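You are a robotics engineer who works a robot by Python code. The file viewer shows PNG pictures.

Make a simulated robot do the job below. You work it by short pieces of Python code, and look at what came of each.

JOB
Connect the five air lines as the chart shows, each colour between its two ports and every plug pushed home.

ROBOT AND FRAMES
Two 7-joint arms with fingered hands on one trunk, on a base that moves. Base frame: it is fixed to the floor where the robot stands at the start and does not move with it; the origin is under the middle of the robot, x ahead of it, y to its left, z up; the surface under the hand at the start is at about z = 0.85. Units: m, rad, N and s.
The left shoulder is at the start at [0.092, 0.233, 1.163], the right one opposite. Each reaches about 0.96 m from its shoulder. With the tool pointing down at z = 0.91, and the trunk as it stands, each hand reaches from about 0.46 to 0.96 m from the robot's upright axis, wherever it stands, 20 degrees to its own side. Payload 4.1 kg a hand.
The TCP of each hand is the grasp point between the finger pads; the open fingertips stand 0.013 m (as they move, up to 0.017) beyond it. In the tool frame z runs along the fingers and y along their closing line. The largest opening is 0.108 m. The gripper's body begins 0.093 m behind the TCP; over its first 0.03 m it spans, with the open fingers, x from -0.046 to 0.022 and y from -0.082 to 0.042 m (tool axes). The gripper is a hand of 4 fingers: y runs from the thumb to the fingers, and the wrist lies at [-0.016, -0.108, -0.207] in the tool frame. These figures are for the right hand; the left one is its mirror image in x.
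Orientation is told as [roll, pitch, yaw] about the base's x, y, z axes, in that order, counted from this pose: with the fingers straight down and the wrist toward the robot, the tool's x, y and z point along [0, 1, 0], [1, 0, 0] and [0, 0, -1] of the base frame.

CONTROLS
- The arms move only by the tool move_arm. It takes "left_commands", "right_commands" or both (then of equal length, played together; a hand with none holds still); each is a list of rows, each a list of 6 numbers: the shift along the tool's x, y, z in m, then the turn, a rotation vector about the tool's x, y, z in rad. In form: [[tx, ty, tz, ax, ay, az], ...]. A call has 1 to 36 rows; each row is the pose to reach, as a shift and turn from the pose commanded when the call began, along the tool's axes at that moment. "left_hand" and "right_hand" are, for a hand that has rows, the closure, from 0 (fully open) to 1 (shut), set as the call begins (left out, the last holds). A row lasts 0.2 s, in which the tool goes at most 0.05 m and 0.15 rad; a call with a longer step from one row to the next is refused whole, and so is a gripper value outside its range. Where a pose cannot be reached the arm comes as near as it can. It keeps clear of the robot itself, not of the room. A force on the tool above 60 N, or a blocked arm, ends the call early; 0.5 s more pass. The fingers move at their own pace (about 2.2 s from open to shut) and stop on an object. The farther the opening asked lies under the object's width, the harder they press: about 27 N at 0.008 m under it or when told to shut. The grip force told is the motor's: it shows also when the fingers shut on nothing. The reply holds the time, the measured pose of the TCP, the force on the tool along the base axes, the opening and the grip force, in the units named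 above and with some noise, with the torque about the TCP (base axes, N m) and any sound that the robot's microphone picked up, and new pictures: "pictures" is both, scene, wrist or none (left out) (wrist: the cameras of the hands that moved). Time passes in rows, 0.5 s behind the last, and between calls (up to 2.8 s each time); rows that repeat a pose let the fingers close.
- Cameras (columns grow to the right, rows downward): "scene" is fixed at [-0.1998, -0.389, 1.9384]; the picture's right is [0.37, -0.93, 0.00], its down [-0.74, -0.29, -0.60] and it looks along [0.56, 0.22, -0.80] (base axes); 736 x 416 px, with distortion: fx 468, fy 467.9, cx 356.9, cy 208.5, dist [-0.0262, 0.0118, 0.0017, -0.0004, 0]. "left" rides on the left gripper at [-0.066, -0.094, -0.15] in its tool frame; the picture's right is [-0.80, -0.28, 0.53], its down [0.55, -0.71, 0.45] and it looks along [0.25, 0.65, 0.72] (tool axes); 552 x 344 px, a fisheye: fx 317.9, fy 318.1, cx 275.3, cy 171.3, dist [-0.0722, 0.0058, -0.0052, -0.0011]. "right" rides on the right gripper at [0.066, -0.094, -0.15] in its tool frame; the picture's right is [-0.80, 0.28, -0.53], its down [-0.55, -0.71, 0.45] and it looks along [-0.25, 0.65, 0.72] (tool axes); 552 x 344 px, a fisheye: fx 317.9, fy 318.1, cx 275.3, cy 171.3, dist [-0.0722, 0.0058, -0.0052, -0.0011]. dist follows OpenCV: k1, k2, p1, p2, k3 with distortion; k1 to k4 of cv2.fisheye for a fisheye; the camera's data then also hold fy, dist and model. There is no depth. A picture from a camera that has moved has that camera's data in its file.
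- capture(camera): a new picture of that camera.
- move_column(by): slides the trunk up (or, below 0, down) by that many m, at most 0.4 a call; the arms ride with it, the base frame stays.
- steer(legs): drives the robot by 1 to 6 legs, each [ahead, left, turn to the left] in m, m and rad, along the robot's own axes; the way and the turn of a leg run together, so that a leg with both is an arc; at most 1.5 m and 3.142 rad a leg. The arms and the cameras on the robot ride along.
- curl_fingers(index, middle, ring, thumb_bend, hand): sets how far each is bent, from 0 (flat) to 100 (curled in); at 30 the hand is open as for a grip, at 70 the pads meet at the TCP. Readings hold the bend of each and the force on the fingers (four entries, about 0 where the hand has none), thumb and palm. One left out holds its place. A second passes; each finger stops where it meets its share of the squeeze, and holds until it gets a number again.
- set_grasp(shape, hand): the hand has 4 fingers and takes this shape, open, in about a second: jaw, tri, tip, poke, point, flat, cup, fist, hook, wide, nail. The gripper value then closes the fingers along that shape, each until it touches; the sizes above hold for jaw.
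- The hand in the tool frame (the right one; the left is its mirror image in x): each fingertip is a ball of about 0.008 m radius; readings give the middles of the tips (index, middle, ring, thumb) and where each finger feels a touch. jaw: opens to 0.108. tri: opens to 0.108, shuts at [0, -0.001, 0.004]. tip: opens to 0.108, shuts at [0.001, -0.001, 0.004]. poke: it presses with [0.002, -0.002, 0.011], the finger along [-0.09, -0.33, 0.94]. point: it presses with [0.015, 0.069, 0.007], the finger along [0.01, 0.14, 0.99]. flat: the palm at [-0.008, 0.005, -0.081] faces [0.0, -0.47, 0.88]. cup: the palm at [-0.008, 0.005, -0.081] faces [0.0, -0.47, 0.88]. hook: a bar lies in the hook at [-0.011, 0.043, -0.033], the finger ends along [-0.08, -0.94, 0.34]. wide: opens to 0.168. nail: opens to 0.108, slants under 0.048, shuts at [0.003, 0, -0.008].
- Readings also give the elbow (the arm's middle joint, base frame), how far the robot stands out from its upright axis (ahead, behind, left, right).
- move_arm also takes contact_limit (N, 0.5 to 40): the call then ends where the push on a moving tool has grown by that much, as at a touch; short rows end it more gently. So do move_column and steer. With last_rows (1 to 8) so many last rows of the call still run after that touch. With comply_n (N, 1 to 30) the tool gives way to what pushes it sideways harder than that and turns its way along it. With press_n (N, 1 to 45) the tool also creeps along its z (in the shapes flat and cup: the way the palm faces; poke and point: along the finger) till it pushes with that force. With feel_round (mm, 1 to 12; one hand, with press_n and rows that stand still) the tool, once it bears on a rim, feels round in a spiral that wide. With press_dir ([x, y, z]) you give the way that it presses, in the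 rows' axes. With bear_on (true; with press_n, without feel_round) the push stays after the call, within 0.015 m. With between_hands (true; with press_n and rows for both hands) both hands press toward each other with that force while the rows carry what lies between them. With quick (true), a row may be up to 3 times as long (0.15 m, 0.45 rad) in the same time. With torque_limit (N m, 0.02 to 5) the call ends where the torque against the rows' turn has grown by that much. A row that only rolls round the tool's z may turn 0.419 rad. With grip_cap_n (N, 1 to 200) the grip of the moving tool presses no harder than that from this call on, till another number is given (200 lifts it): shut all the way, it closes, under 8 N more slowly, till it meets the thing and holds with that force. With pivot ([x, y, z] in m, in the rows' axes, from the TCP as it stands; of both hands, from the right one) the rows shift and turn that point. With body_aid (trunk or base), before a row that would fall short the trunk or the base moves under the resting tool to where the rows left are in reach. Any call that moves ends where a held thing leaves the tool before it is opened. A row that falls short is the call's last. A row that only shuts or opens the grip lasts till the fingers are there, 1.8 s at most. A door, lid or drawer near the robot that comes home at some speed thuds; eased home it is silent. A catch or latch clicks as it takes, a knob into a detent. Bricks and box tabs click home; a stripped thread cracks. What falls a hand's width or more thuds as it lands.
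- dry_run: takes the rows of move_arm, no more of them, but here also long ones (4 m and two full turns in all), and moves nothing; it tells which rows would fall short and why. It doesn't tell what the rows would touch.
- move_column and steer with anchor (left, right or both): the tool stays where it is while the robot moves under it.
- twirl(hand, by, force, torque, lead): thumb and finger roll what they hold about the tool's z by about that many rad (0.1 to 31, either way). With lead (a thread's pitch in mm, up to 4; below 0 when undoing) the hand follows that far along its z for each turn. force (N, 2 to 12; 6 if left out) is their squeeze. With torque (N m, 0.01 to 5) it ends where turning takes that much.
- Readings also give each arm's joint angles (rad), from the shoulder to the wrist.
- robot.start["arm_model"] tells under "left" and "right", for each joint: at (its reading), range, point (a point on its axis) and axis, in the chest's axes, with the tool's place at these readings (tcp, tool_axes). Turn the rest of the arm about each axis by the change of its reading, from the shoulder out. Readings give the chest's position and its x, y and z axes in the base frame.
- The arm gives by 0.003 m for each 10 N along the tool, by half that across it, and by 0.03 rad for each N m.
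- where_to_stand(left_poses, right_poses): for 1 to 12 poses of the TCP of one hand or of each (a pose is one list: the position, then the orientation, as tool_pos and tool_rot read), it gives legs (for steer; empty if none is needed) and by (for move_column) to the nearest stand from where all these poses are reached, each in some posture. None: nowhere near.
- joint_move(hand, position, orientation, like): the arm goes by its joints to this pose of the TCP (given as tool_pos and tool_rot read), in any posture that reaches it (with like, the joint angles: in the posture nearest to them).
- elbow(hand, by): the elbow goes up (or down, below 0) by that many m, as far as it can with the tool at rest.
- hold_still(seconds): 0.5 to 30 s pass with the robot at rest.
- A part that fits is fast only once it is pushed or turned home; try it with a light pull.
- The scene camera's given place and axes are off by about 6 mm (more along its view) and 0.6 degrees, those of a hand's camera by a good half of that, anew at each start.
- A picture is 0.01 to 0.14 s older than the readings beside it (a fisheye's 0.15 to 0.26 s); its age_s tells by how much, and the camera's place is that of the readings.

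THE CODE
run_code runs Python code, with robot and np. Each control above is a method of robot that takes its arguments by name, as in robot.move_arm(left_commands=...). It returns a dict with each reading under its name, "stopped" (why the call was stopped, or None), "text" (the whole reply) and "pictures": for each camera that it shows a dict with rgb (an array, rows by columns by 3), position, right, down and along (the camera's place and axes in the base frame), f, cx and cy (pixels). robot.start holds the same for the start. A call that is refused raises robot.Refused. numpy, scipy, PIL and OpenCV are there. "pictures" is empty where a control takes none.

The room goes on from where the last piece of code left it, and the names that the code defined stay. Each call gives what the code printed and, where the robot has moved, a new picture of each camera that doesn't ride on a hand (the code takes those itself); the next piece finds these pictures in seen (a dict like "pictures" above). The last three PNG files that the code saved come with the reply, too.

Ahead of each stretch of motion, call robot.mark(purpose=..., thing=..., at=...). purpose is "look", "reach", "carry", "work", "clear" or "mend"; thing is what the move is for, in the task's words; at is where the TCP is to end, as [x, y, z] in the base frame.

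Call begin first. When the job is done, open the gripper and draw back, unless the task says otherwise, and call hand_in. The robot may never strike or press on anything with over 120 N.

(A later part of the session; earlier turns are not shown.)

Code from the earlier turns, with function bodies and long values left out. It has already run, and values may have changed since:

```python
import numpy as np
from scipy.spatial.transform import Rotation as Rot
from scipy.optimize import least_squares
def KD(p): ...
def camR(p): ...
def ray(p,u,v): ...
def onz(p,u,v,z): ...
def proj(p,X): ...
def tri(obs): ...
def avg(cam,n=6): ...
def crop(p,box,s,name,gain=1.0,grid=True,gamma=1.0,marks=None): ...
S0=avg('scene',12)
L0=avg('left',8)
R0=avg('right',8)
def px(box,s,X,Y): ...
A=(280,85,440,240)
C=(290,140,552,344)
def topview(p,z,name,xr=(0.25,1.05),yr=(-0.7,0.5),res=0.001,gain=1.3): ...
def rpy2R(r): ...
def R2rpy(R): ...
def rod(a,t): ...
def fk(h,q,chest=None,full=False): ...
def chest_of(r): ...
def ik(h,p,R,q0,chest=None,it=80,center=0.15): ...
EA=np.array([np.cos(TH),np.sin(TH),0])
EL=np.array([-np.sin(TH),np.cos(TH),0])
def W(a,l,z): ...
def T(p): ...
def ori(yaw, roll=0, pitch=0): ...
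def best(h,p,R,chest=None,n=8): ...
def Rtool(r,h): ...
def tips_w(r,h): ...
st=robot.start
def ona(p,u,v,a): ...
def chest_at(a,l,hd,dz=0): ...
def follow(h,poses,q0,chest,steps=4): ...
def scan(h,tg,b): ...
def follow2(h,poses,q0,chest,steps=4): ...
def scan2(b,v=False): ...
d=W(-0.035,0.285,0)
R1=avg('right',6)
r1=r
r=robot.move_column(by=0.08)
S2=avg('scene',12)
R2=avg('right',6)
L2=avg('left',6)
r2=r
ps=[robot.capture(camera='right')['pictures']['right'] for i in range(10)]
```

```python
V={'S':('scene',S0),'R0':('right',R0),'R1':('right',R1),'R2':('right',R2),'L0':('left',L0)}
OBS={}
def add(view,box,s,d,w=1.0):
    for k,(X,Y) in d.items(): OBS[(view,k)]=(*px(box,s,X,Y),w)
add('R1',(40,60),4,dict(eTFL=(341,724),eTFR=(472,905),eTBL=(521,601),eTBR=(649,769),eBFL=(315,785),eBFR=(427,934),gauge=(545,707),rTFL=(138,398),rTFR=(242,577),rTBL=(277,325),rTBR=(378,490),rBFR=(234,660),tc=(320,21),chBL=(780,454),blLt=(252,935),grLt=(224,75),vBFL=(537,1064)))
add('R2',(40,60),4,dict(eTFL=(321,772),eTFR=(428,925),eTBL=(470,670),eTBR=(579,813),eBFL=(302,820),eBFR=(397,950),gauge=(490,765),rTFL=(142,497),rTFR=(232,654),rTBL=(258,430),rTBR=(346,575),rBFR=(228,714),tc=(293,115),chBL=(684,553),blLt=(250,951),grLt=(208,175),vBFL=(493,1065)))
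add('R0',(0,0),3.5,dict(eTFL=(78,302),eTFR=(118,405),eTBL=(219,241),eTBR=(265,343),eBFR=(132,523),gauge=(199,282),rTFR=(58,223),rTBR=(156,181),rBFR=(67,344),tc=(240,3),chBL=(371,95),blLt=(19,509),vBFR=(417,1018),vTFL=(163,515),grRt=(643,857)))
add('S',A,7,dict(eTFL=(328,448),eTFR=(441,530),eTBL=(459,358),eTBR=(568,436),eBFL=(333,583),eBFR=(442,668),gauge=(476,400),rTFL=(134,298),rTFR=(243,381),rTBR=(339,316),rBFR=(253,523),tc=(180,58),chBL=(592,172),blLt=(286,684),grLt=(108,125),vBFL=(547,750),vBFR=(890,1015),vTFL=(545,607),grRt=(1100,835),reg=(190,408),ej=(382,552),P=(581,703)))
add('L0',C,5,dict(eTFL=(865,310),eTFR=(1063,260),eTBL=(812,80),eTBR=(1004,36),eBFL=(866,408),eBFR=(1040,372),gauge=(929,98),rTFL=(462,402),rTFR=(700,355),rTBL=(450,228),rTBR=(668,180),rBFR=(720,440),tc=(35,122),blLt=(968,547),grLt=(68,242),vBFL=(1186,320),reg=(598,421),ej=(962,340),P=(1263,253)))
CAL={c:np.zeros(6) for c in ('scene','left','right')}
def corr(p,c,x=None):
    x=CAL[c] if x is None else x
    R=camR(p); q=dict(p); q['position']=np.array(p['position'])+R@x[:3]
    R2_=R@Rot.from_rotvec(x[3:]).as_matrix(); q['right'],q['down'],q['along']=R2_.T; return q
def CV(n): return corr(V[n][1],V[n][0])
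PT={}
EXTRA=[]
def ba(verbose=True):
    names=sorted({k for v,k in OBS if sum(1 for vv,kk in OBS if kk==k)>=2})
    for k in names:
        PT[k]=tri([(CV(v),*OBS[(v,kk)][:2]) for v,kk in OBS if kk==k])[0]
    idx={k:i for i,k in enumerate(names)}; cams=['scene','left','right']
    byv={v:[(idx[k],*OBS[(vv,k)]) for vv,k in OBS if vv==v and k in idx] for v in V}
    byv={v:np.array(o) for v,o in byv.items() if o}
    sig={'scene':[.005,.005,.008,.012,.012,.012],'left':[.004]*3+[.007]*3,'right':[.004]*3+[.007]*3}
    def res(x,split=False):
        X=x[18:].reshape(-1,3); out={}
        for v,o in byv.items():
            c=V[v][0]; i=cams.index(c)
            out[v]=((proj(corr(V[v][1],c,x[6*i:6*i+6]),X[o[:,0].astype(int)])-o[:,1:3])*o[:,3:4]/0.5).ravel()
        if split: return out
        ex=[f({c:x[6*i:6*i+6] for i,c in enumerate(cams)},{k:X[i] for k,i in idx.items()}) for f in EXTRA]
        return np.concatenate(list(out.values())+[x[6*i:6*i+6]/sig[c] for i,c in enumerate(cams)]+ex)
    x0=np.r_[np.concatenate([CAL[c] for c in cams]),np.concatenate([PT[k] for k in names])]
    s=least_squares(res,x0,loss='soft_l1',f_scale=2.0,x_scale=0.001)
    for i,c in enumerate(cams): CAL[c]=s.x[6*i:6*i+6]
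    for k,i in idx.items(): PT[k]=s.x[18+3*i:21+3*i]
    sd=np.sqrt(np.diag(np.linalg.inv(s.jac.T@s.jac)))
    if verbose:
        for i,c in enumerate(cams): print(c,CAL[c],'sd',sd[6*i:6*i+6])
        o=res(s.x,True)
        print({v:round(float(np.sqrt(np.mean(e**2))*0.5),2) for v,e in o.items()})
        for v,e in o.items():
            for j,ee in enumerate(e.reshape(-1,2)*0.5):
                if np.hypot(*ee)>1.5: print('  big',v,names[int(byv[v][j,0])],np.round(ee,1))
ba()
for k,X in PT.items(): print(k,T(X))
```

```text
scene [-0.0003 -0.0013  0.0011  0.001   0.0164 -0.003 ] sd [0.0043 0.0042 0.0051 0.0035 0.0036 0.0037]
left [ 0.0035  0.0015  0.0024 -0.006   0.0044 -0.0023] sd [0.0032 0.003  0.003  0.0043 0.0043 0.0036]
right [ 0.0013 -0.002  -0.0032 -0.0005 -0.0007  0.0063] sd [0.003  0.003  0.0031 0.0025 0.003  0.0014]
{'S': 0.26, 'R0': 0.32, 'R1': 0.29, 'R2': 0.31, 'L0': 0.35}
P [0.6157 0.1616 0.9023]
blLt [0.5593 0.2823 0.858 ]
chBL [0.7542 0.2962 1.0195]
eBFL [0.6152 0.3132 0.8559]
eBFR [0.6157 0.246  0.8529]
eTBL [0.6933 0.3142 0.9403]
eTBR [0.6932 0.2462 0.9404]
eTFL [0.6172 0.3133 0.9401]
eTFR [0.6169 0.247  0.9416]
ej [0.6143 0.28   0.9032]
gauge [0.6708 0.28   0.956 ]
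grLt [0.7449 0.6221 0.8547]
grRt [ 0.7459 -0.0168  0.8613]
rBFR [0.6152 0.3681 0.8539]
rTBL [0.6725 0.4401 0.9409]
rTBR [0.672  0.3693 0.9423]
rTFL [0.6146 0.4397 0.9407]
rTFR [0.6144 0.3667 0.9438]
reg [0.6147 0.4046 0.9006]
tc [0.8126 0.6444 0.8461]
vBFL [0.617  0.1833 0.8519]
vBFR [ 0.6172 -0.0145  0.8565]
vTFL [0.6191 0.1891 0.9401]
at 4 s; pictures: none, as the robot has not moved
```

```python
from scipy.interpolate import CubicSpline, PchipInterpolator
from scipy.spatial.transform import Slerp
MOUNT=[]  # (cam pos in tool, cam R in tool) from replies
def note_mount(r,p):
    Rt_=Rtool(r,'right'); MOUNT.append(((np.array(p['position'])-r['right_tool_pos'])@Rt_,Rt_.T@camR(p)))
for p,r_ in ((R0,st),(R1,r1),(R2,r2)): note_mount(r_,p)
def mount():
    return np.mean([m[0] for m in MOUNT],0),Rot.from_matrix([m[1] for m in MOUNT]).mean().as_matrix()
def tool_of(p):
    t,Rm=mount(); R=camR(p)@Rm.T; return np.array(p['position'])-R@t,R
def now():
    return tool_of(robot.capture(camera='right')['pictures']['right'])
def yawof(R):
    return np.degrees(np.arctan2(R[:,1]@EL,R[:,1]@EA))
def show(r):
    p=np.array(r['right_tool_pos']); R=Rtool(r,'right'); y=yawof(R)
    print('t',r['t'],'stopped',r['stopped'],'| T',T(p),'yaw %.1f'%y,'tilt',np.round(np.degrees(Rot.from_matrix(ori(y).T@R).as_rotvec()),1),'F(a,l,z)',np.round(T(r['right_wrist_force']),1),'w',r['right_width'],'grip',r['right_grip_force'],'ff',r['right_finger forces'],'q',r['right_joint angles'],'elbow',np.round(T(r['right_elbow']),2))
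    for k in r:
        if 'sound' in k or 'touch' in k or 'heard' in k: print(k,r[k])
def path(wps,start=None,vmax=0.04,wmax=0.12,ease=True,n=None):
    # wps: list of (world pos, R); smooth curve through them
    p0,R0_=now() if start is None else start
    Ps=np.array([p0]+[w[0] for w in wps]); Rs=Rot.from_matrix([R0_]+[w[1] for w in wps])
    dl=np.maximum(np.maximum(np.linalg.norm(np.diff(Ps,axis=0),axis=1)/vmax,(Rs[1:]*Rs[:-1].inv()).magnitude()/wmax),1e-3)
    s=np.r_[0,np.cumsum(dl)]
    f=PchipInterpolator(s,T(Ps)); sl=Slerp(s,Rs)
    N=max(2,int(np.ceil(s[-1]*(1.15 if ease else 1)+(1 if ease else 0)))) if n is None else n
    while True:
        u=np.arange(1,N+1)/N
        if ease:
            v=np.minimum(1,np.minimum(np.arange(1,N+1)/2.0,(N+1-np.arange(1,N+1))/3.0)); u=np.cumsum(v)/v.sum()
        ss=np.clip(u*s[-1],0,s[-1]); Q=np.array([W(*x) for x in f(ss)]); RR=sl(ss)
        dp=np.linalg.norm(np.diff(np.r_[[p0],Q],axis=0),axis=1).max()
        RA=Rot.concatenate([Rot.from_matrix(R0_[None]),RR]); dr=(RA[1:]*RA[:-1].inv()).magnitude().max()
        if dp<0.048 and dr<0.143: break
        N+=1
    return [np.r_[(q-p0)@R0_,Rot.from_matrix(R0_.T@R).as_rotvec()].tolist() for q,R in zip(Q,RR.as_matrix())]
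LOG=[]
def run(rows,hand=None,**kw):
    if hand is not None: kw['right_hand']=float(hand)
    r=robot.move_arm(right_commands=rows,**kw); LOG.append(r)
    if r['stopped'] is None: note_mount(r,robot.capture(camera='right')['pictures']['right'])
    show(r); return r
def dry(rows):
    d=robot.dry_run(right_commands=rows); print(len(rows),'rows;',d['text']); return d
def clo(w): return 1-w/0.108
tg=W(0.535,0.25,0.955)
rows=path([(tg,ori(0))]); d=dry(rows)
```

```text
10 rows; every row is in reach
right fingertips at the last pose, as now bent (base frame): [[0.649, -0.005, 0.952], [0.642, -0.022, 0.952], [0.635, -0.039, 0.956], [0.531, 0.03, 0.954]]
at 4 s; pictures: scene
```

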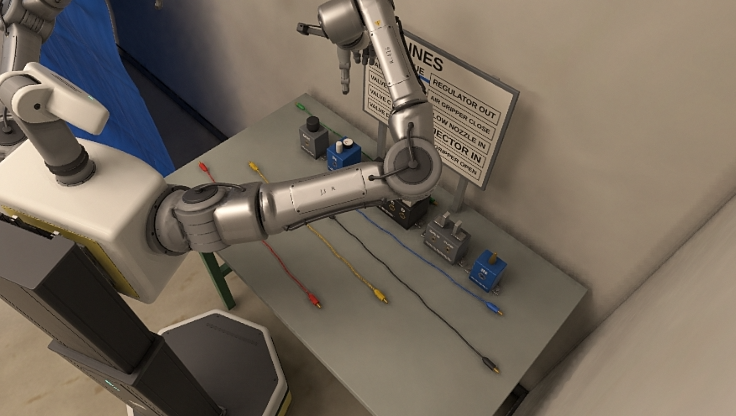

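```python
robot.mark(purpose='reach',thing='blue air line, left plug',at=W(0.559,0.248,0.862).tolist())
r=run(rows,clo(0.032)); r3=r
print(r['right_fingertips'],r['right_bend'])
R3=avg('right',8); V['R3']=('right',R3)
p,R=now(); print(T(p),yawof(R))
crop(R3,(0,0,552,344),2.5,'a.png',1.5,marks=np.r_[proj(CV('R3'),np.array(list(PT.values()))),proj(CV('R3'),tips_w(r,'right'))])
crop(R3,(130,60,350,300),5,'b.png',1.5)
```

```text
t 6.8 stopped None | T [0.5355 0.2506 0.9574] yaw 0.3 tilt [-0.1  0.3 -0. ] F(a,l,z) [-0.3  0.3 -0.8] w 0.031 grip 0.2 ff [0.0, 0.0, 0.1, 0.0, 0.0, 0.1] q [0.965, 1.243, -0.941, 2.283, -2.302, 1.628, -1.532] elbow [ 0.47 -0.1   1.2 ]
[[0.0099, 0.0226, 0.0042], [-0.0098, 0.0227, 0.0043], [-0.027, 0.0244, 0.0002], [-0.0027, -0.0245, 0.0028]] [59.0, 58.0, 58.0, 58.0]
[0.5351 0.2504 0.9567] 0.26627182013987516
at 7 s; pictures: scene, a.png, b.png
```

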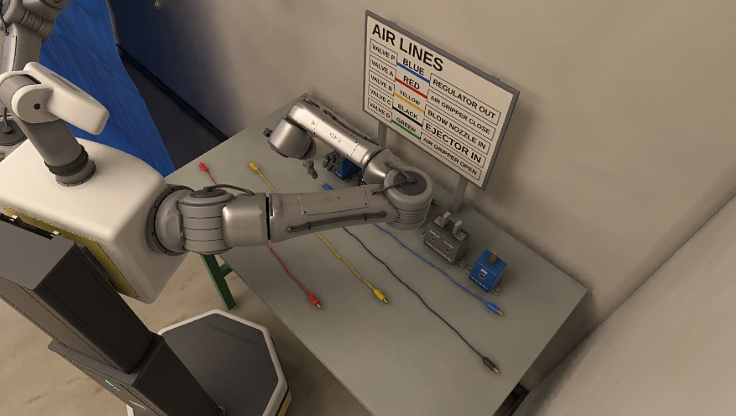

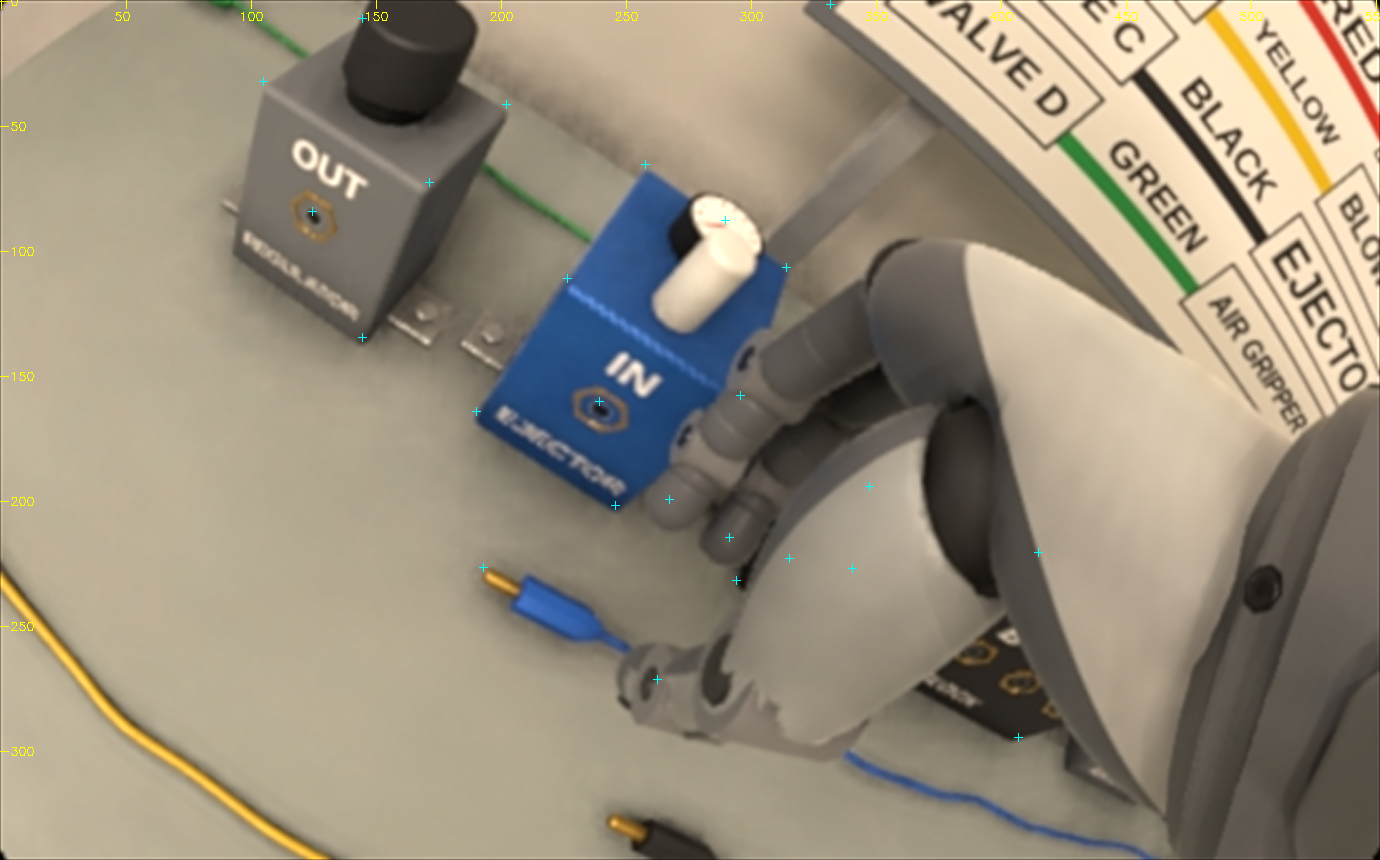

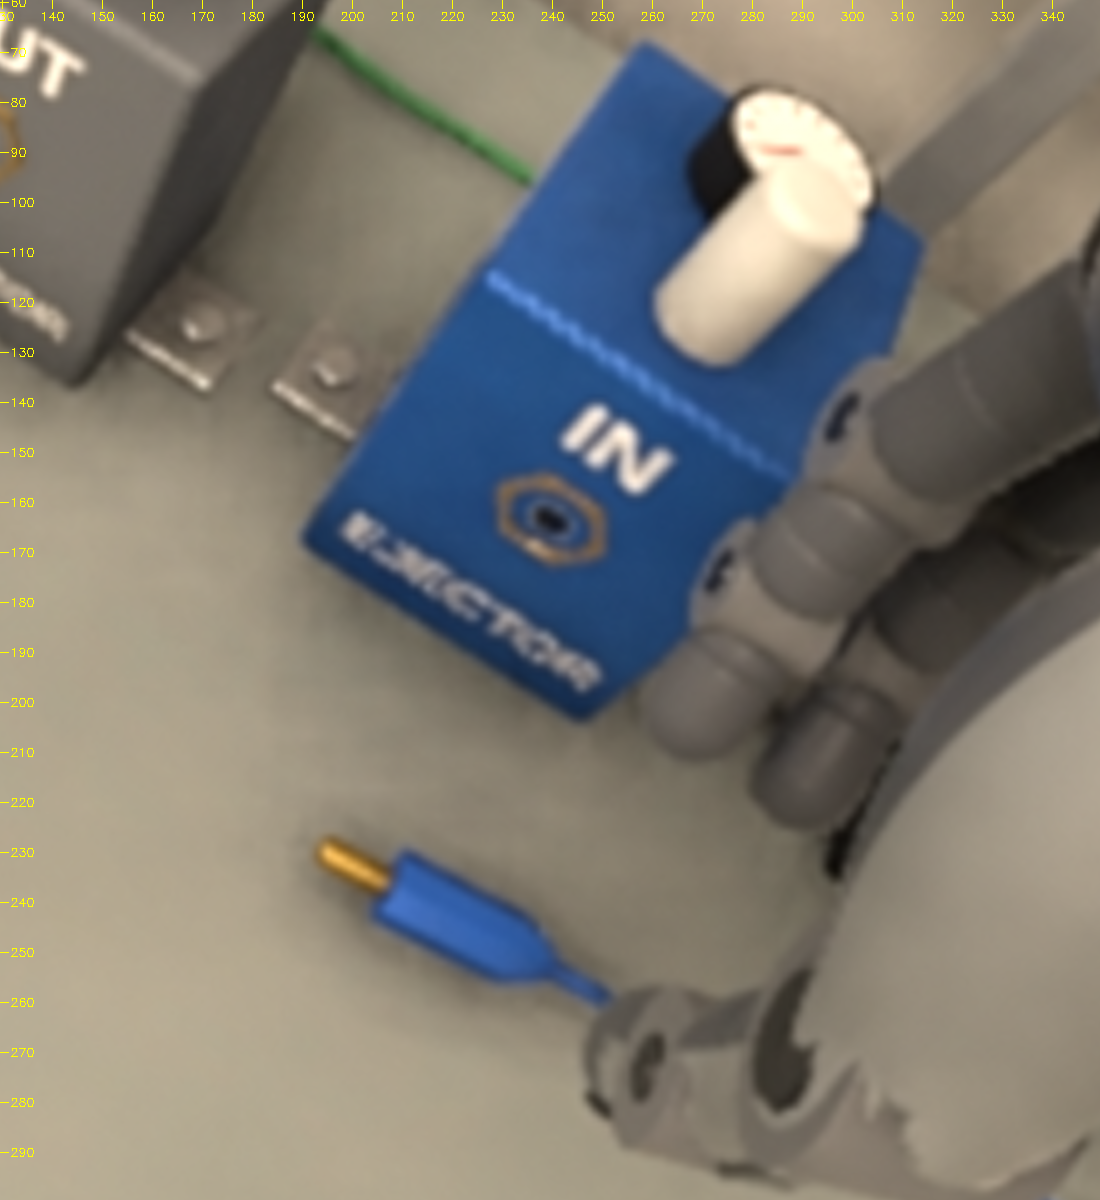

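```python
crop(R3,(185,175,310,280),9,'a.png',1.8)
crop(R3,(80,20,215,145),8,'b.png',1.6)
crop(R3,(230,230,440,344),6,'c.png',2.0)
```

```text
at 7 s; pictures: a.png, b.png, c.png
```

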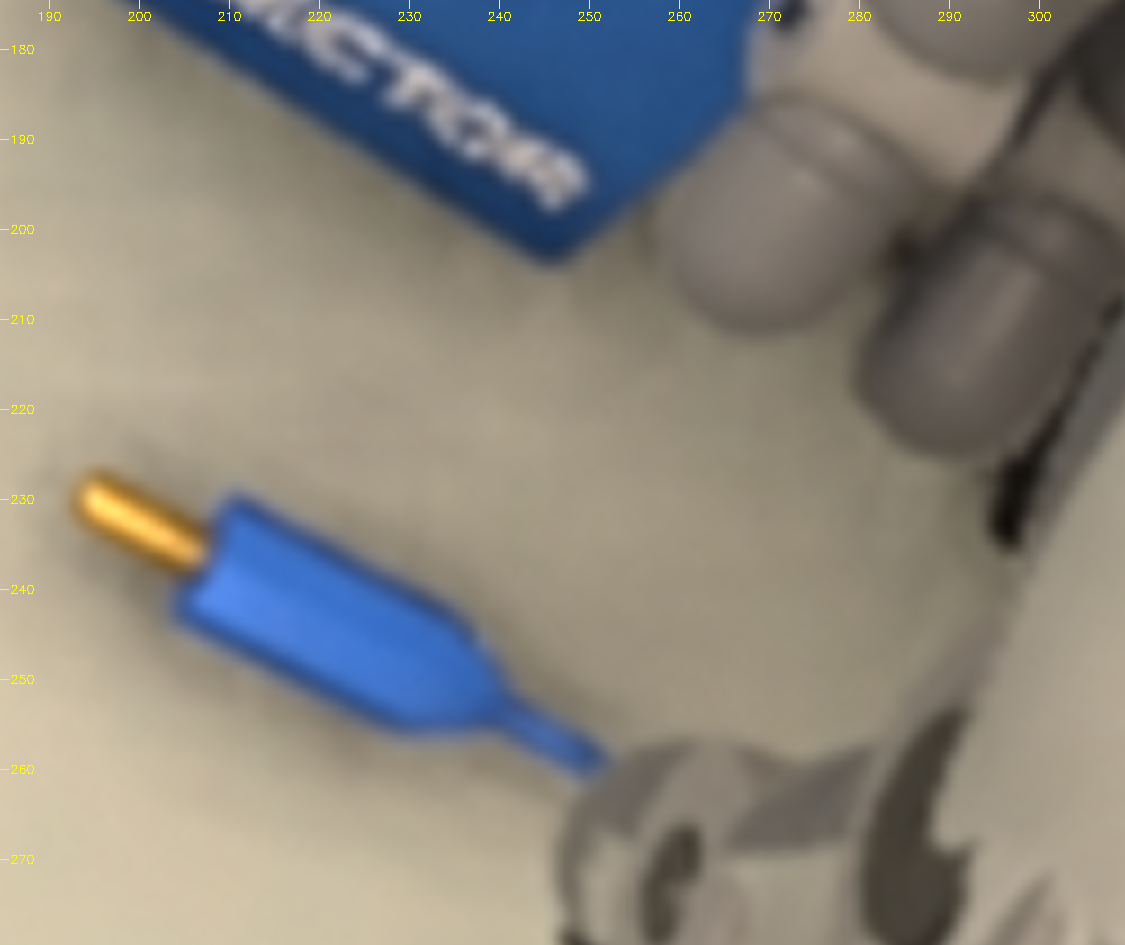

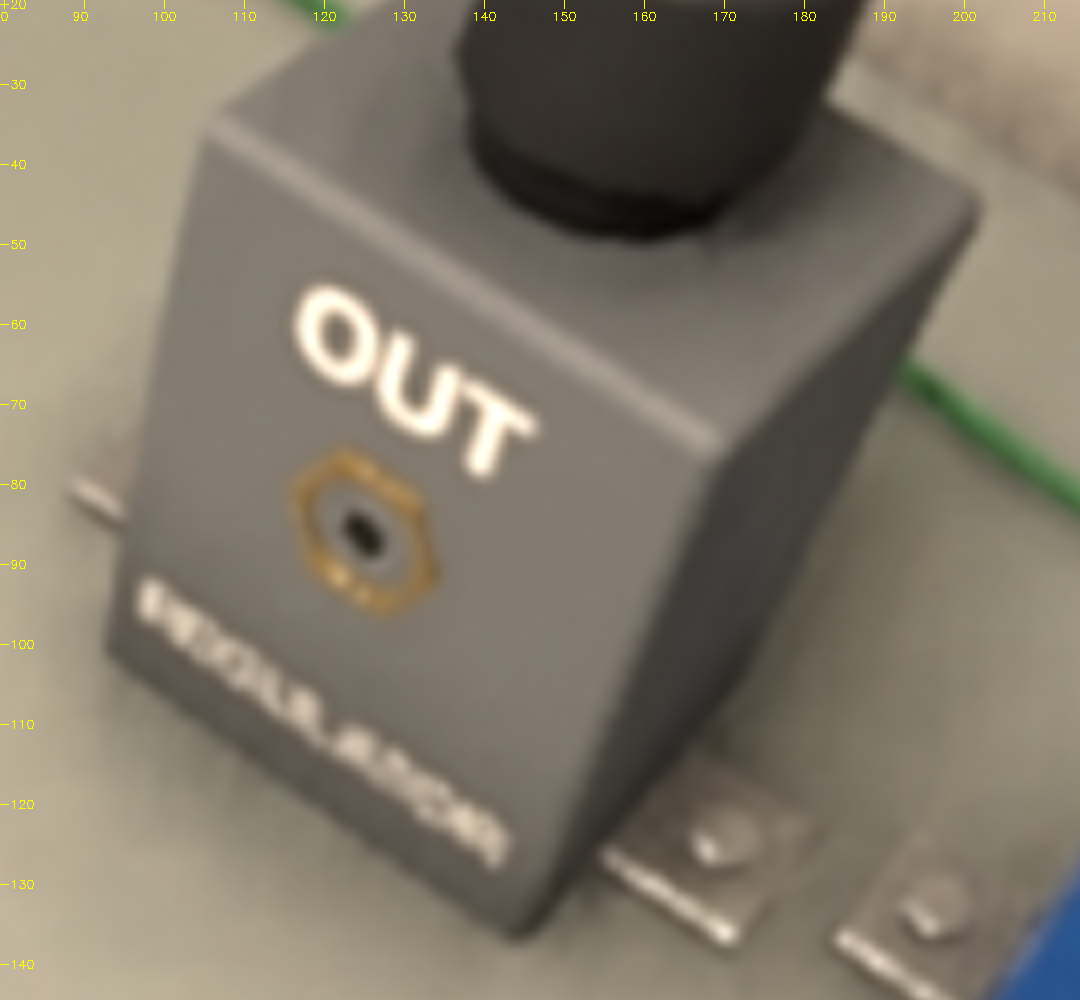

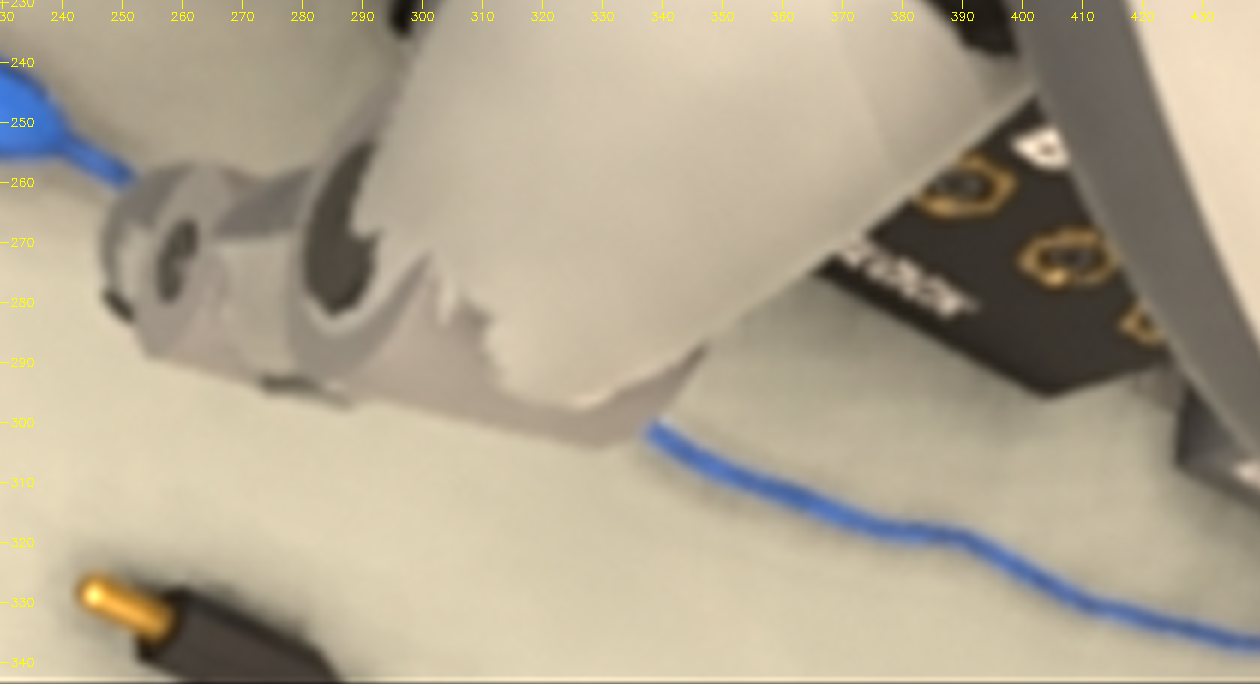

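```python
add('R3',(130,60),5,dict(eTFL=(483,270),eTBL=(644,38),eTBR=(928,240),eBFL=(298,541),eBFR=(583,725),ej=(549,519)))
add('R3',(80,20),8,dict(rTFL=(205,125),rTFR=(718,450),rTBR=(985,202),rBFR=(519,945),reg=(363,535)))
add('R3',(185,175),9,dict(blLt=(78,489)))
add('R3',(230,230),6,dict(vBFR=(1047,400),B=(962,187),C=(1070,258)))
add('S',A,7,dict(A=(648,755),B=(714,806),C=(784,858),D=(855,912)))
TIPOBS=[(R3,r3['right_fingertips'][0],px((185,175),9,760,240)),(R3,r3['right_fingertips'][1],px((185,175),9,948,365)),
        (R0,st['right_fingertips'][1],px((200,120),5,523,273)),(R0,st['right_fingertips'][0],px((200,120),5,424,207))]
def tipres(cal,X):
    out=[]
    for p,tp,uv in TIPOBS:
        o,R=tool_of(p); out.append((proj(corr(p,'right',cal['right']),o+R@np.array(tp))[0]-uv)/1.0)
    return np.concatenate(out)
EXTRA[:]=[tipres]
ba(); print(tipres(CAL,None))
for k,X in PT.items(): print(k,T(X))
c=CV('R3'); z=0.857
for nm,XY in dict(tip=(78,489),sh=(207,556),shA=(235,490),shB=(172,610),reA=(465,610),reB=(398,737),neck=(508,712),line=(598,762),stemA=(150,494),stemB=(127,543)).items():
    print(nm,T(onz(c,*px((185,175),9,*XY),z)))
```

```text
scene [-0.0014 -0.0023 -0.0041 -0.0012  0.0154 -0.002 ] sd [0.0042 0.0042 0.0043 0.0031 0.0032 0.0029]
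left [ 0.0011  0.0021  0.0003 -0.0097  0.0074 -0.001 ] sd [0.0021 0.0022 0.0019 0.0037 0.004  0.0032]
right [ 0.0011 -0.0035 -0.0065 -0.0051 -0.0028  0.004 ] sd [0.0006 0.0005 0.0016 0.0018 0.0019 0.0011]
{'S': 0.29, 'R0': 0.38, 'R1': 0.33, 'R2': 0.34, 'L0': 0.37, 'R3': 0.24}
[-1.0764 -0.5904  1.575   0.5359  0.6429  0.0567 -0.0967  0.6316]
P [0.6122 0.161  0.903 ]
blLt [0.5556 0.2823 0.8588]
chBL [0.7514 0.2963 1.0204]
eBFL [0.6122 0.3133 0.8529]
eBFR [0.6119 0.2455 0.8538]
eTBL [0.6901 0.3141 0.9413]
eTBR [0.6898 0.2461 0.9423]
eTFL [0.6141 0.3136 0.9405]
eTFR [0.6136 0.2468 0.943 ]
ej [0.611  0.2796 0.9032]
gauge [0.6676 0.28   0.9571]
grLt [0.7411 0.622  0.855 ]
grRt [ 0.7436 -0.017   0.8599]
rBFR [0.6115 0.3682 0.8534]
rTBL [0.6692 0.4402 0.9418]
rTBR [0.6689 0.369  0.9424]
rTFL [0.6115 0.4399 0.9408]
rTFR [0.6115 0.3679 0.9427]
reg [0.6113 0.4045 0.9014]
tc [0.8091 0.6446 0.8455]
vBFL [0.6135 0.1826 0.8524]
vBFR [ 0.6143 -0.0146  0.8531]
vTFL [0.6159 0.1896 0.9407]
B [0.6114 0.0846 0.9046]
C [0.6122 0.0472 0.9035]
tip [0.5564 0.2822 0.857 ]
sh [0.5575 0.2675 0.857 ]
shA [0.5656 0.2678 0.857 ]
shB [0.5503 0.2683 0.857 ]
reA [0.5673 0.2406 0.857 ]
reB [0.5508 0.2419 0.857 ]
neck [0.5595 0.232  0.857 ]
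line [0.5596 0.2208 0.857 ]
stemA [0.5601 0.2755 0.857 ]
stemB [0.5541 0.2754 0.857 ]
at 7 s; pictures: none, as the robot has not moved
```

```python
def in_tool(p,u,v,axis,val):
    o,d=ray(corr(p,'right'),u,v); t,R=tool_of(p); o=(o-t)@R; d=d@R
    return o+d*(val-o[axis])/d[axis]
for nm,uv,x in [('DIP',px((130,60),5,722,570),0.018),('PIP',px((130,60),5,843,418),0.020),('PIPedge',px((130,60),5,868,360),0.020),('thIP',px((130,60),5,648,1068),0.006),('thMP',px((130,60),5,780,1050),0.008)]:
    print(nm,in_tool(R3,*uv,0,x))
print('open', [in_tool(R0,*px((200,120),5,*XY),0,x) for XY,x in (((432,150),0.018),((522,80),0.02))])
crop(R3,(250,80,400,240),7,'a.png',2.4)
S3=avg('scene',8); crop(S3,(270,120,380,200),10,'b.png',1.8)
```

```text
DIP [ 0.018   0.0321 -0.0106]
PIP [ 0.02    0.0395 -0.0367]
PIPedge [ 0.02    0.0494 -0.0381]
thIP [ 0.006  -0.0335 -0.0129]
thMP [ 0.008  -0.0394 -0.0436]
open [array([ 0.018 ,  0.0515, -0.0152]), array([ 0.02  ,  0.0429, -0.0413])]
at 7 s; pictures: a.png, b.png
```

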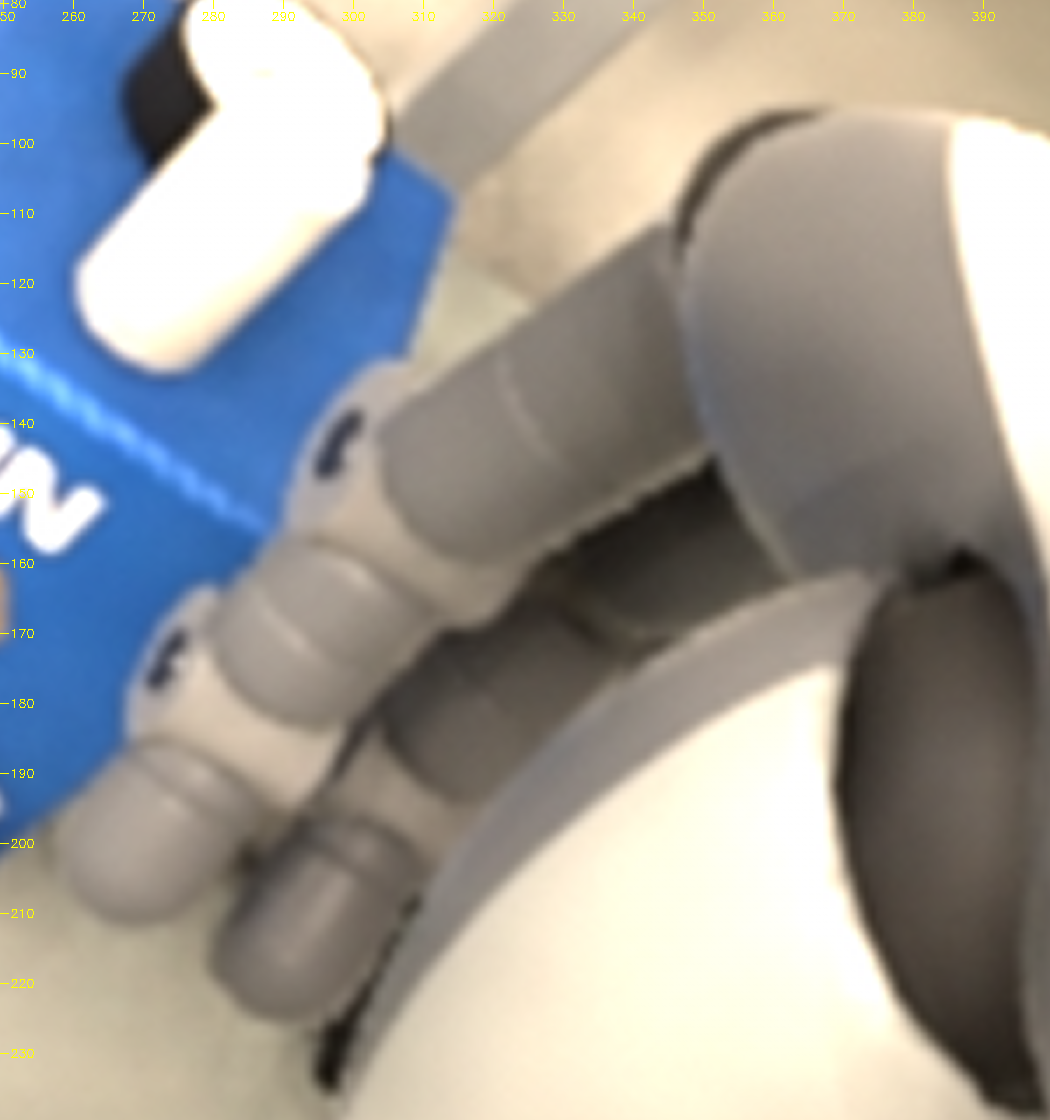

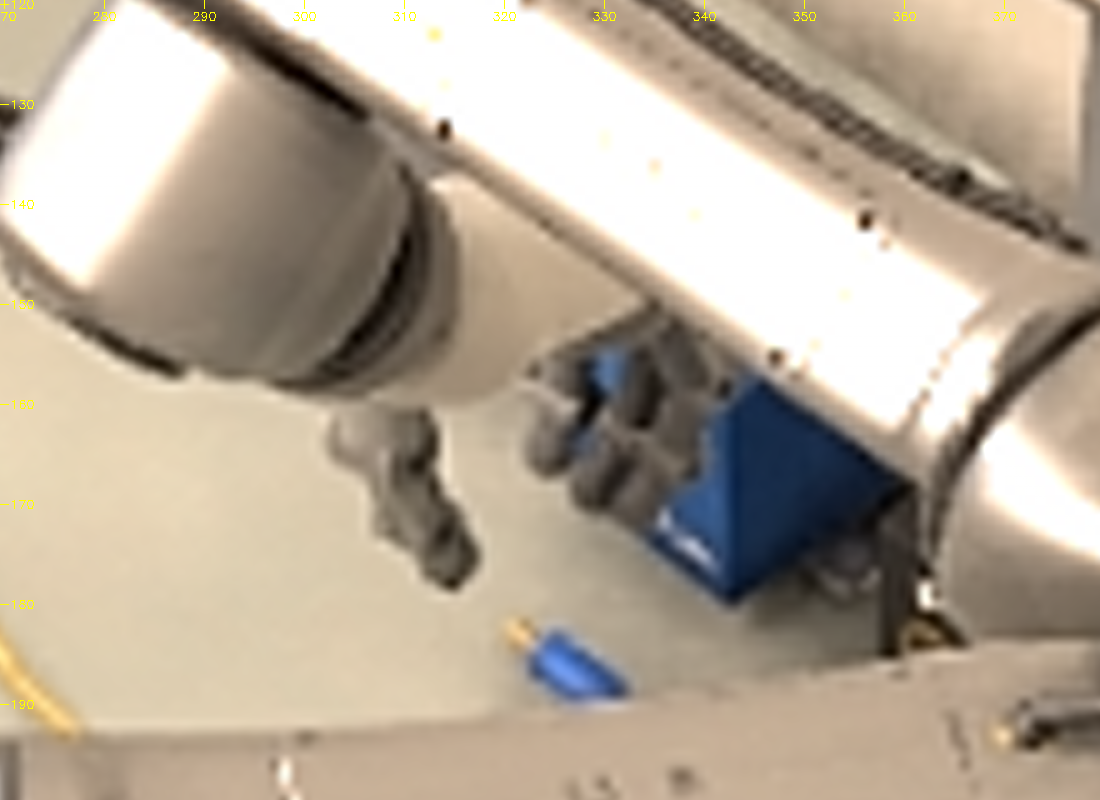

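```python
Rg=ori(3,-3)
rows=path([(W(0.551,0.2465,0.915),Rg),(W(0.5565,0.2465,0.872),Rg)],vmax=0.025)
r=run(rows,clo(0.027))
R4=avg('right',6); V['R4']=('right',R4); r4=r
p,R=now(); print(T(p),yawof(R)); print(r['right_fingertips'])
crop(R4,(170,110,370,310),5,'a.png',1.9,marks=np.r_[proj(CV('R4'),np.array(list(PT.values()))),proj(CV('R4'),tips_w(r,'right'))])
crop(R4,(0,0,552,344),2.5,'b.png',1.5,marks=np.r_[proj(CV('R4'),np.array(list(PT.values())))])
```

```text
t 8.5 stopped None | T [0.5549 0.2455 0.8716] yaw 2.3 tilt [-3.1 -0.2  0. ] F(a,l,z) [-1.   0.6  0. ] w 0.026 grip 0.1 ff [0.1, 0.1, 0.0, 0.1, 0.0, 0.0] q [0.836, 1.194, -1.045, 2.211, -2.56, 1.489, -1.536] elbow [ 0.45 -0.1   1.15]
[0.5554 0.2449 0.8729] 2.4448719238646657
[[0.0086, 0.0205, 0.0053], [-0.0095, 0.0213, 0.0034], [-0.0271, 0.0207, -0.0004], [-0.0009, -0.0228, 0.0028]]
at 8 s; pictures: scene, a.png, b.png
```

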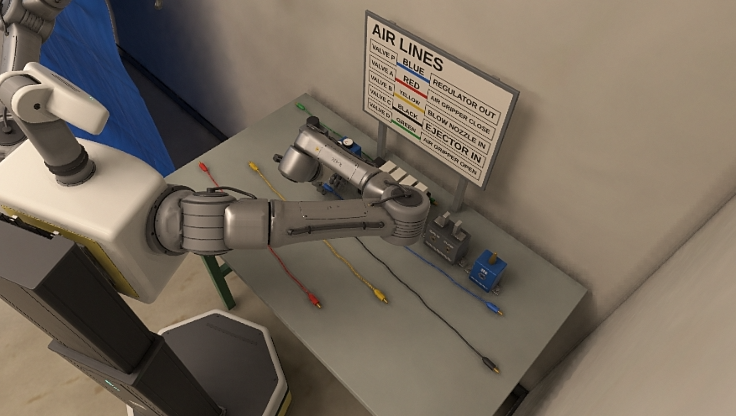

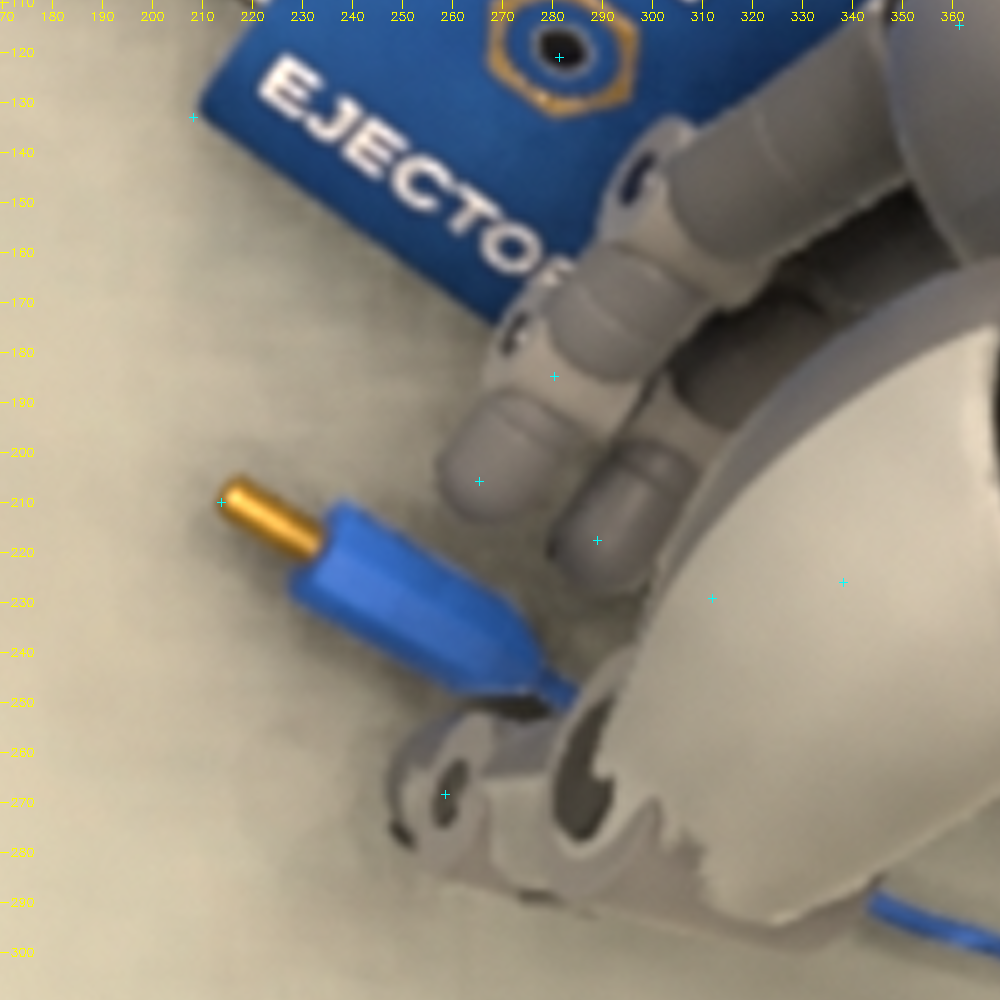

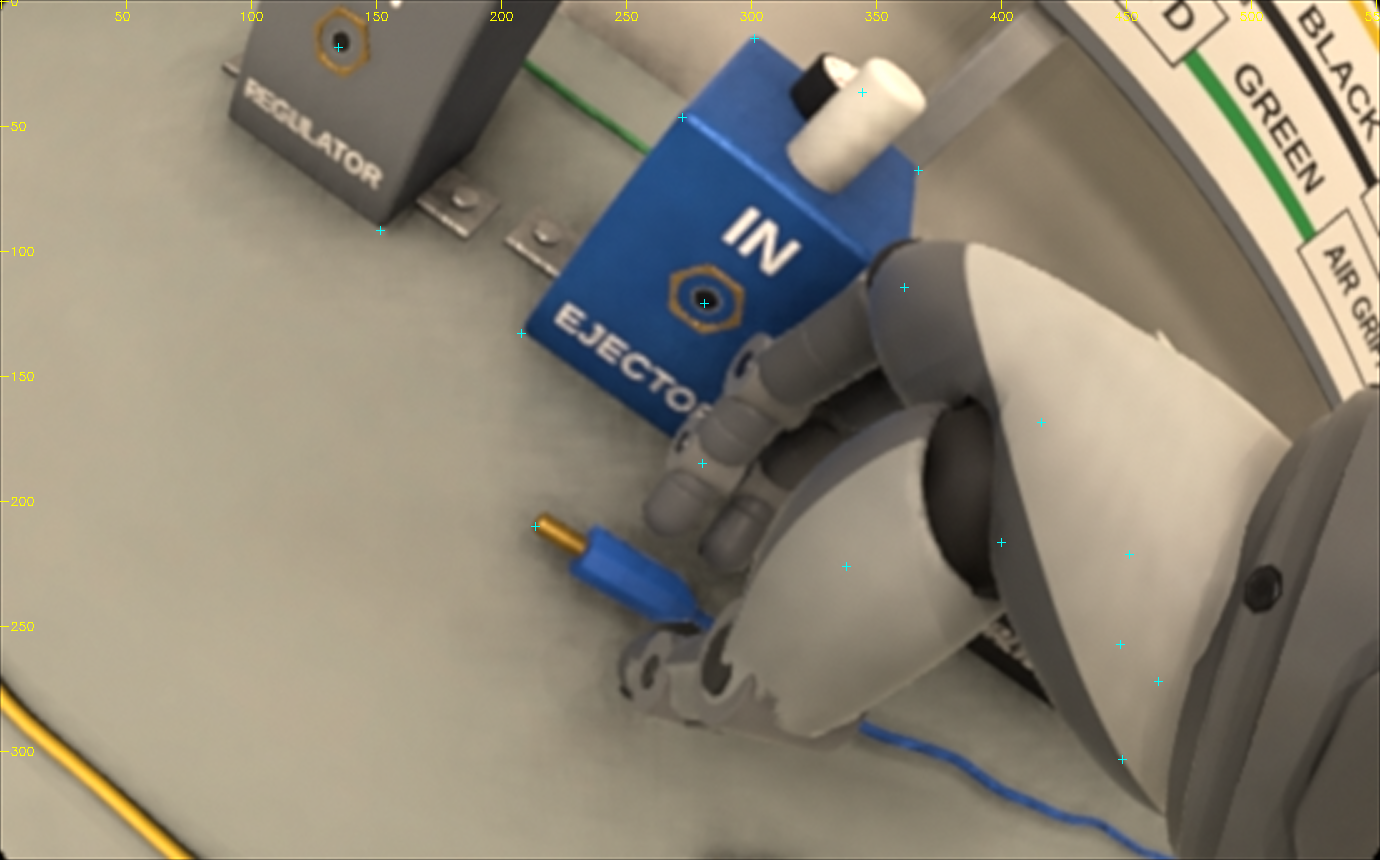

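```python
DV={}
def adj(p,x):
    # small pose correction about the TCP region (world axes)
    if x is None: return p
    c=np.array(p['position'])+0.186*np.array(p['along']); Rr=Rot.from_rotvec(x[3:]).as_matrix()
    q=dict(p); q['position']=c+Rr@(np.array(p['position'])-c)+x[:3]; q['right'],q['down'],q['along']=(Rr@camR(p)).T; return q
def CV(n): return corr(adj(V[n][1],DV.get(n)),V[n][0])
def ba(verbose=True):
    names=sorted({k for v,k in OBS if sum(1 for vv,kk in OBS if kk==k)>=2})
    for k in names:
        if k not in PT: PT[k]=tri([(CV(v),*OBS[(v,kk)][:2]) for v,kk in OBS if kk==k])[0]
    idx={k:i for i,k in enumerate(names)}; cams=['scene','left','right']
    byv={v:[(idx[k],*OBS[(vv,k)]) for vv,k in OBS if vv==v and k in idx] for v in V}
    byv={v:np.array(o) for v,o in byv.items() if o}
    mv=[v for v in byv if V[v][0]!='scene']; nP=18+3*len(names)
    sig={'scene':[.005,.005,.008,.012,.012,.012],'left':[.004]*3+[.007]*3,'right':[.004]*3+[.007]*3}
    sv=np.array([.0006]*3+[.0015]*3)
    def res(x,split=False):
        X=x[18:nP].reshape(-1,3); D=dict(zip(mv,x[nP:].reshape(-1,6))); out={}
        for v,o in byv.items():
            c=V[v][0]; i=cams.index(c)
            out[v]=((proj(corr(adj(V[v][1],D.get(v)),c,x[6*i:6*i+6]),X[o[:,0].astype(int)])-o[:,1:3])*o[:,3:4]/0.45).ravel()
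        if split: return out
        ex=[f({c:x[6*i:6*i+6] for i,c in enumerate(cams)},{k:X[i] for k,i in idx.items()}) for f in EXTRA]
        return np.concatenate(list(out.values())+[x[6*i:6*i+6]/sig[c] for i,c in enumerate(cams)]+[D[v]/sv for v in mv]+ex)
    x0=np.r_[np.concatenate([CAL[c] for c in cams]),np.concatenate([PT[k] for k in names]),np.concatenate([DV.get(v,np.zeros(6)) for v in mv])]
    s=least_squares(res,x0,loss='soft_l1',f_scale=2.5,x_scale=0.001,max_nfev=15)
    for i,c in enumerate(cams): CAL[c]=s.x[6*i:6*i+6]
    for k,i in idx.items(): PT[k]=s.x[18+3*i:21+3*i]
    DV.update(dict(zip(mv,s.x[nP:].reshape(-1,6))))
    sd=np.sqrt(np.diag(np.linalg.inv(s.jac.T@s.jac)))
    if verbose:
        print('right',CAL['right'],'sd',sd[12:18])
        o=res(s.x,True)
        print({v:round(float(np.sqrt(np.mean(e**2))*0.45),2) for v,e in o.items()})
        print({v:np.round(T(DV[v][:3])*1000,1).tolist() for v in mv})
        for v,e in o.items():
            for j,ee in enumerate(e.reshape(-1,2)*0.45):
                if np.hypot(*ee)>1.3: print('  big',v,names[int(byv[v][j,0])],np.round(ee,1))
add('R4',(170,110),5,dict(ej=(562,48),eBFL=(194,108),blLt=(225,492)))
add('R4',(0,0),2.5,dict(reg=(341,41),rBFR=(383,228),rBFL=(228,118),eTBL=(756,35),eTFL=(686,114),bolt1=(463,199),bolt2=(546,234)))
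add('R3',(80,20),8,dict(rBFL=(103,655),bolt1=(724,835),bolt2=(936,905)))
add('R1',(40,60),4,dict(bolt1=(307,651)),0.5)
add('R2',(40,60),4,dict(bolt1=(292,706)),0.5)
TIPOBS+=[(R4,r4['right_fingertips'][0],px((170,110),5,492,465)),(R4,r4['right_fingertips'][1],px((170,110),5,607,538))]
def tipres(cal,X):
    out=[]
    for p,tp,uv in TIPOBS:
        o,R=tool_of(p); out.append((proj(corr(p,'right',cal['right']),o+R@np.array(tp))[0]-uv)/1.3)
    return np.concatenate(out)
EXTRA[:]=[tipres]
ba(); print(tipres(CAL,None)*1.3)
for k in ['reg','ej','blLt','rBFR','rBFL','eBFL','eBFR']: print(k,T(PT[k]))
print('tool',T(tool_of(adj(R4,DV['R4']))[0]))
c=CV('R4'); z=PT['blLt'][2]
for nm,XY in dict(tip=(225,492),sh=(325,552),shA=(345,500),shB=(288,590),reA=(497,598),reB=(455,692),neck=(545,680)).items():
    print(nm,T(onz(c,*px((170,110),5,*XY),z)))
crop(R4,(205,190,305,270),11,'a.png',2.2)
```

```text
right [ 0.0006 -0.0021 -0.0056 -0.0008 -0.0014  0.0035] sd [0.0006 0.0007 0.0022 0.0028 0.0024 0.0022]
{'S': 0.27, 'R0': 0.36, 'R1': 0.3, 'R2': 0.32, 'L0': 0.37, 'R3': 0.24, 'R4': 0.18}
{'R0': [0.1, -0.2, -0.1], 'R1': [-0.2, -0.1, 0.2], 'R2': [-0.1, 0.1, -0.3], 'L0': [-0.0, -0.0, -0.1], 'R3': [0.5, 0.1, 0.4], 'R4': [-0.3, 0.1, -0.1]}
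[-1.2486 -1.0162  1.4778  0.2434  0.5735 -0.1925 -0.2112  0.2923 -0.457   1.733   0.2507 -0.8841]
reg [0.6112 0.4043 0.9022]
ej [0.6118 0.2797 0.9028]
blLt [0.5568 0.2822 0.858 ]
rBFR [0.6127 0.3681 0.8524]
rBFL [0.6128 0.4402 0.8501]
eBFL [0.6133 0.3136 0.8524]
eBFR [0.6132 0.2455 0.853 ]
tool [0.5551 0.2451 0.8727]
tip [0.5569 0.2822 0.858 ]
sh [0.5579 0.2672 0.858 ]
shA [0.5665 0.2678 0.858 ]
shB [0.55   0.2693 0.858 ]
reA [0.567 0.243 0.858]
reB [0.5507 0.2437 0.858 ]
neck [0.56   0.2322 0.858 ]
at 8 s; pictures: a.png
```

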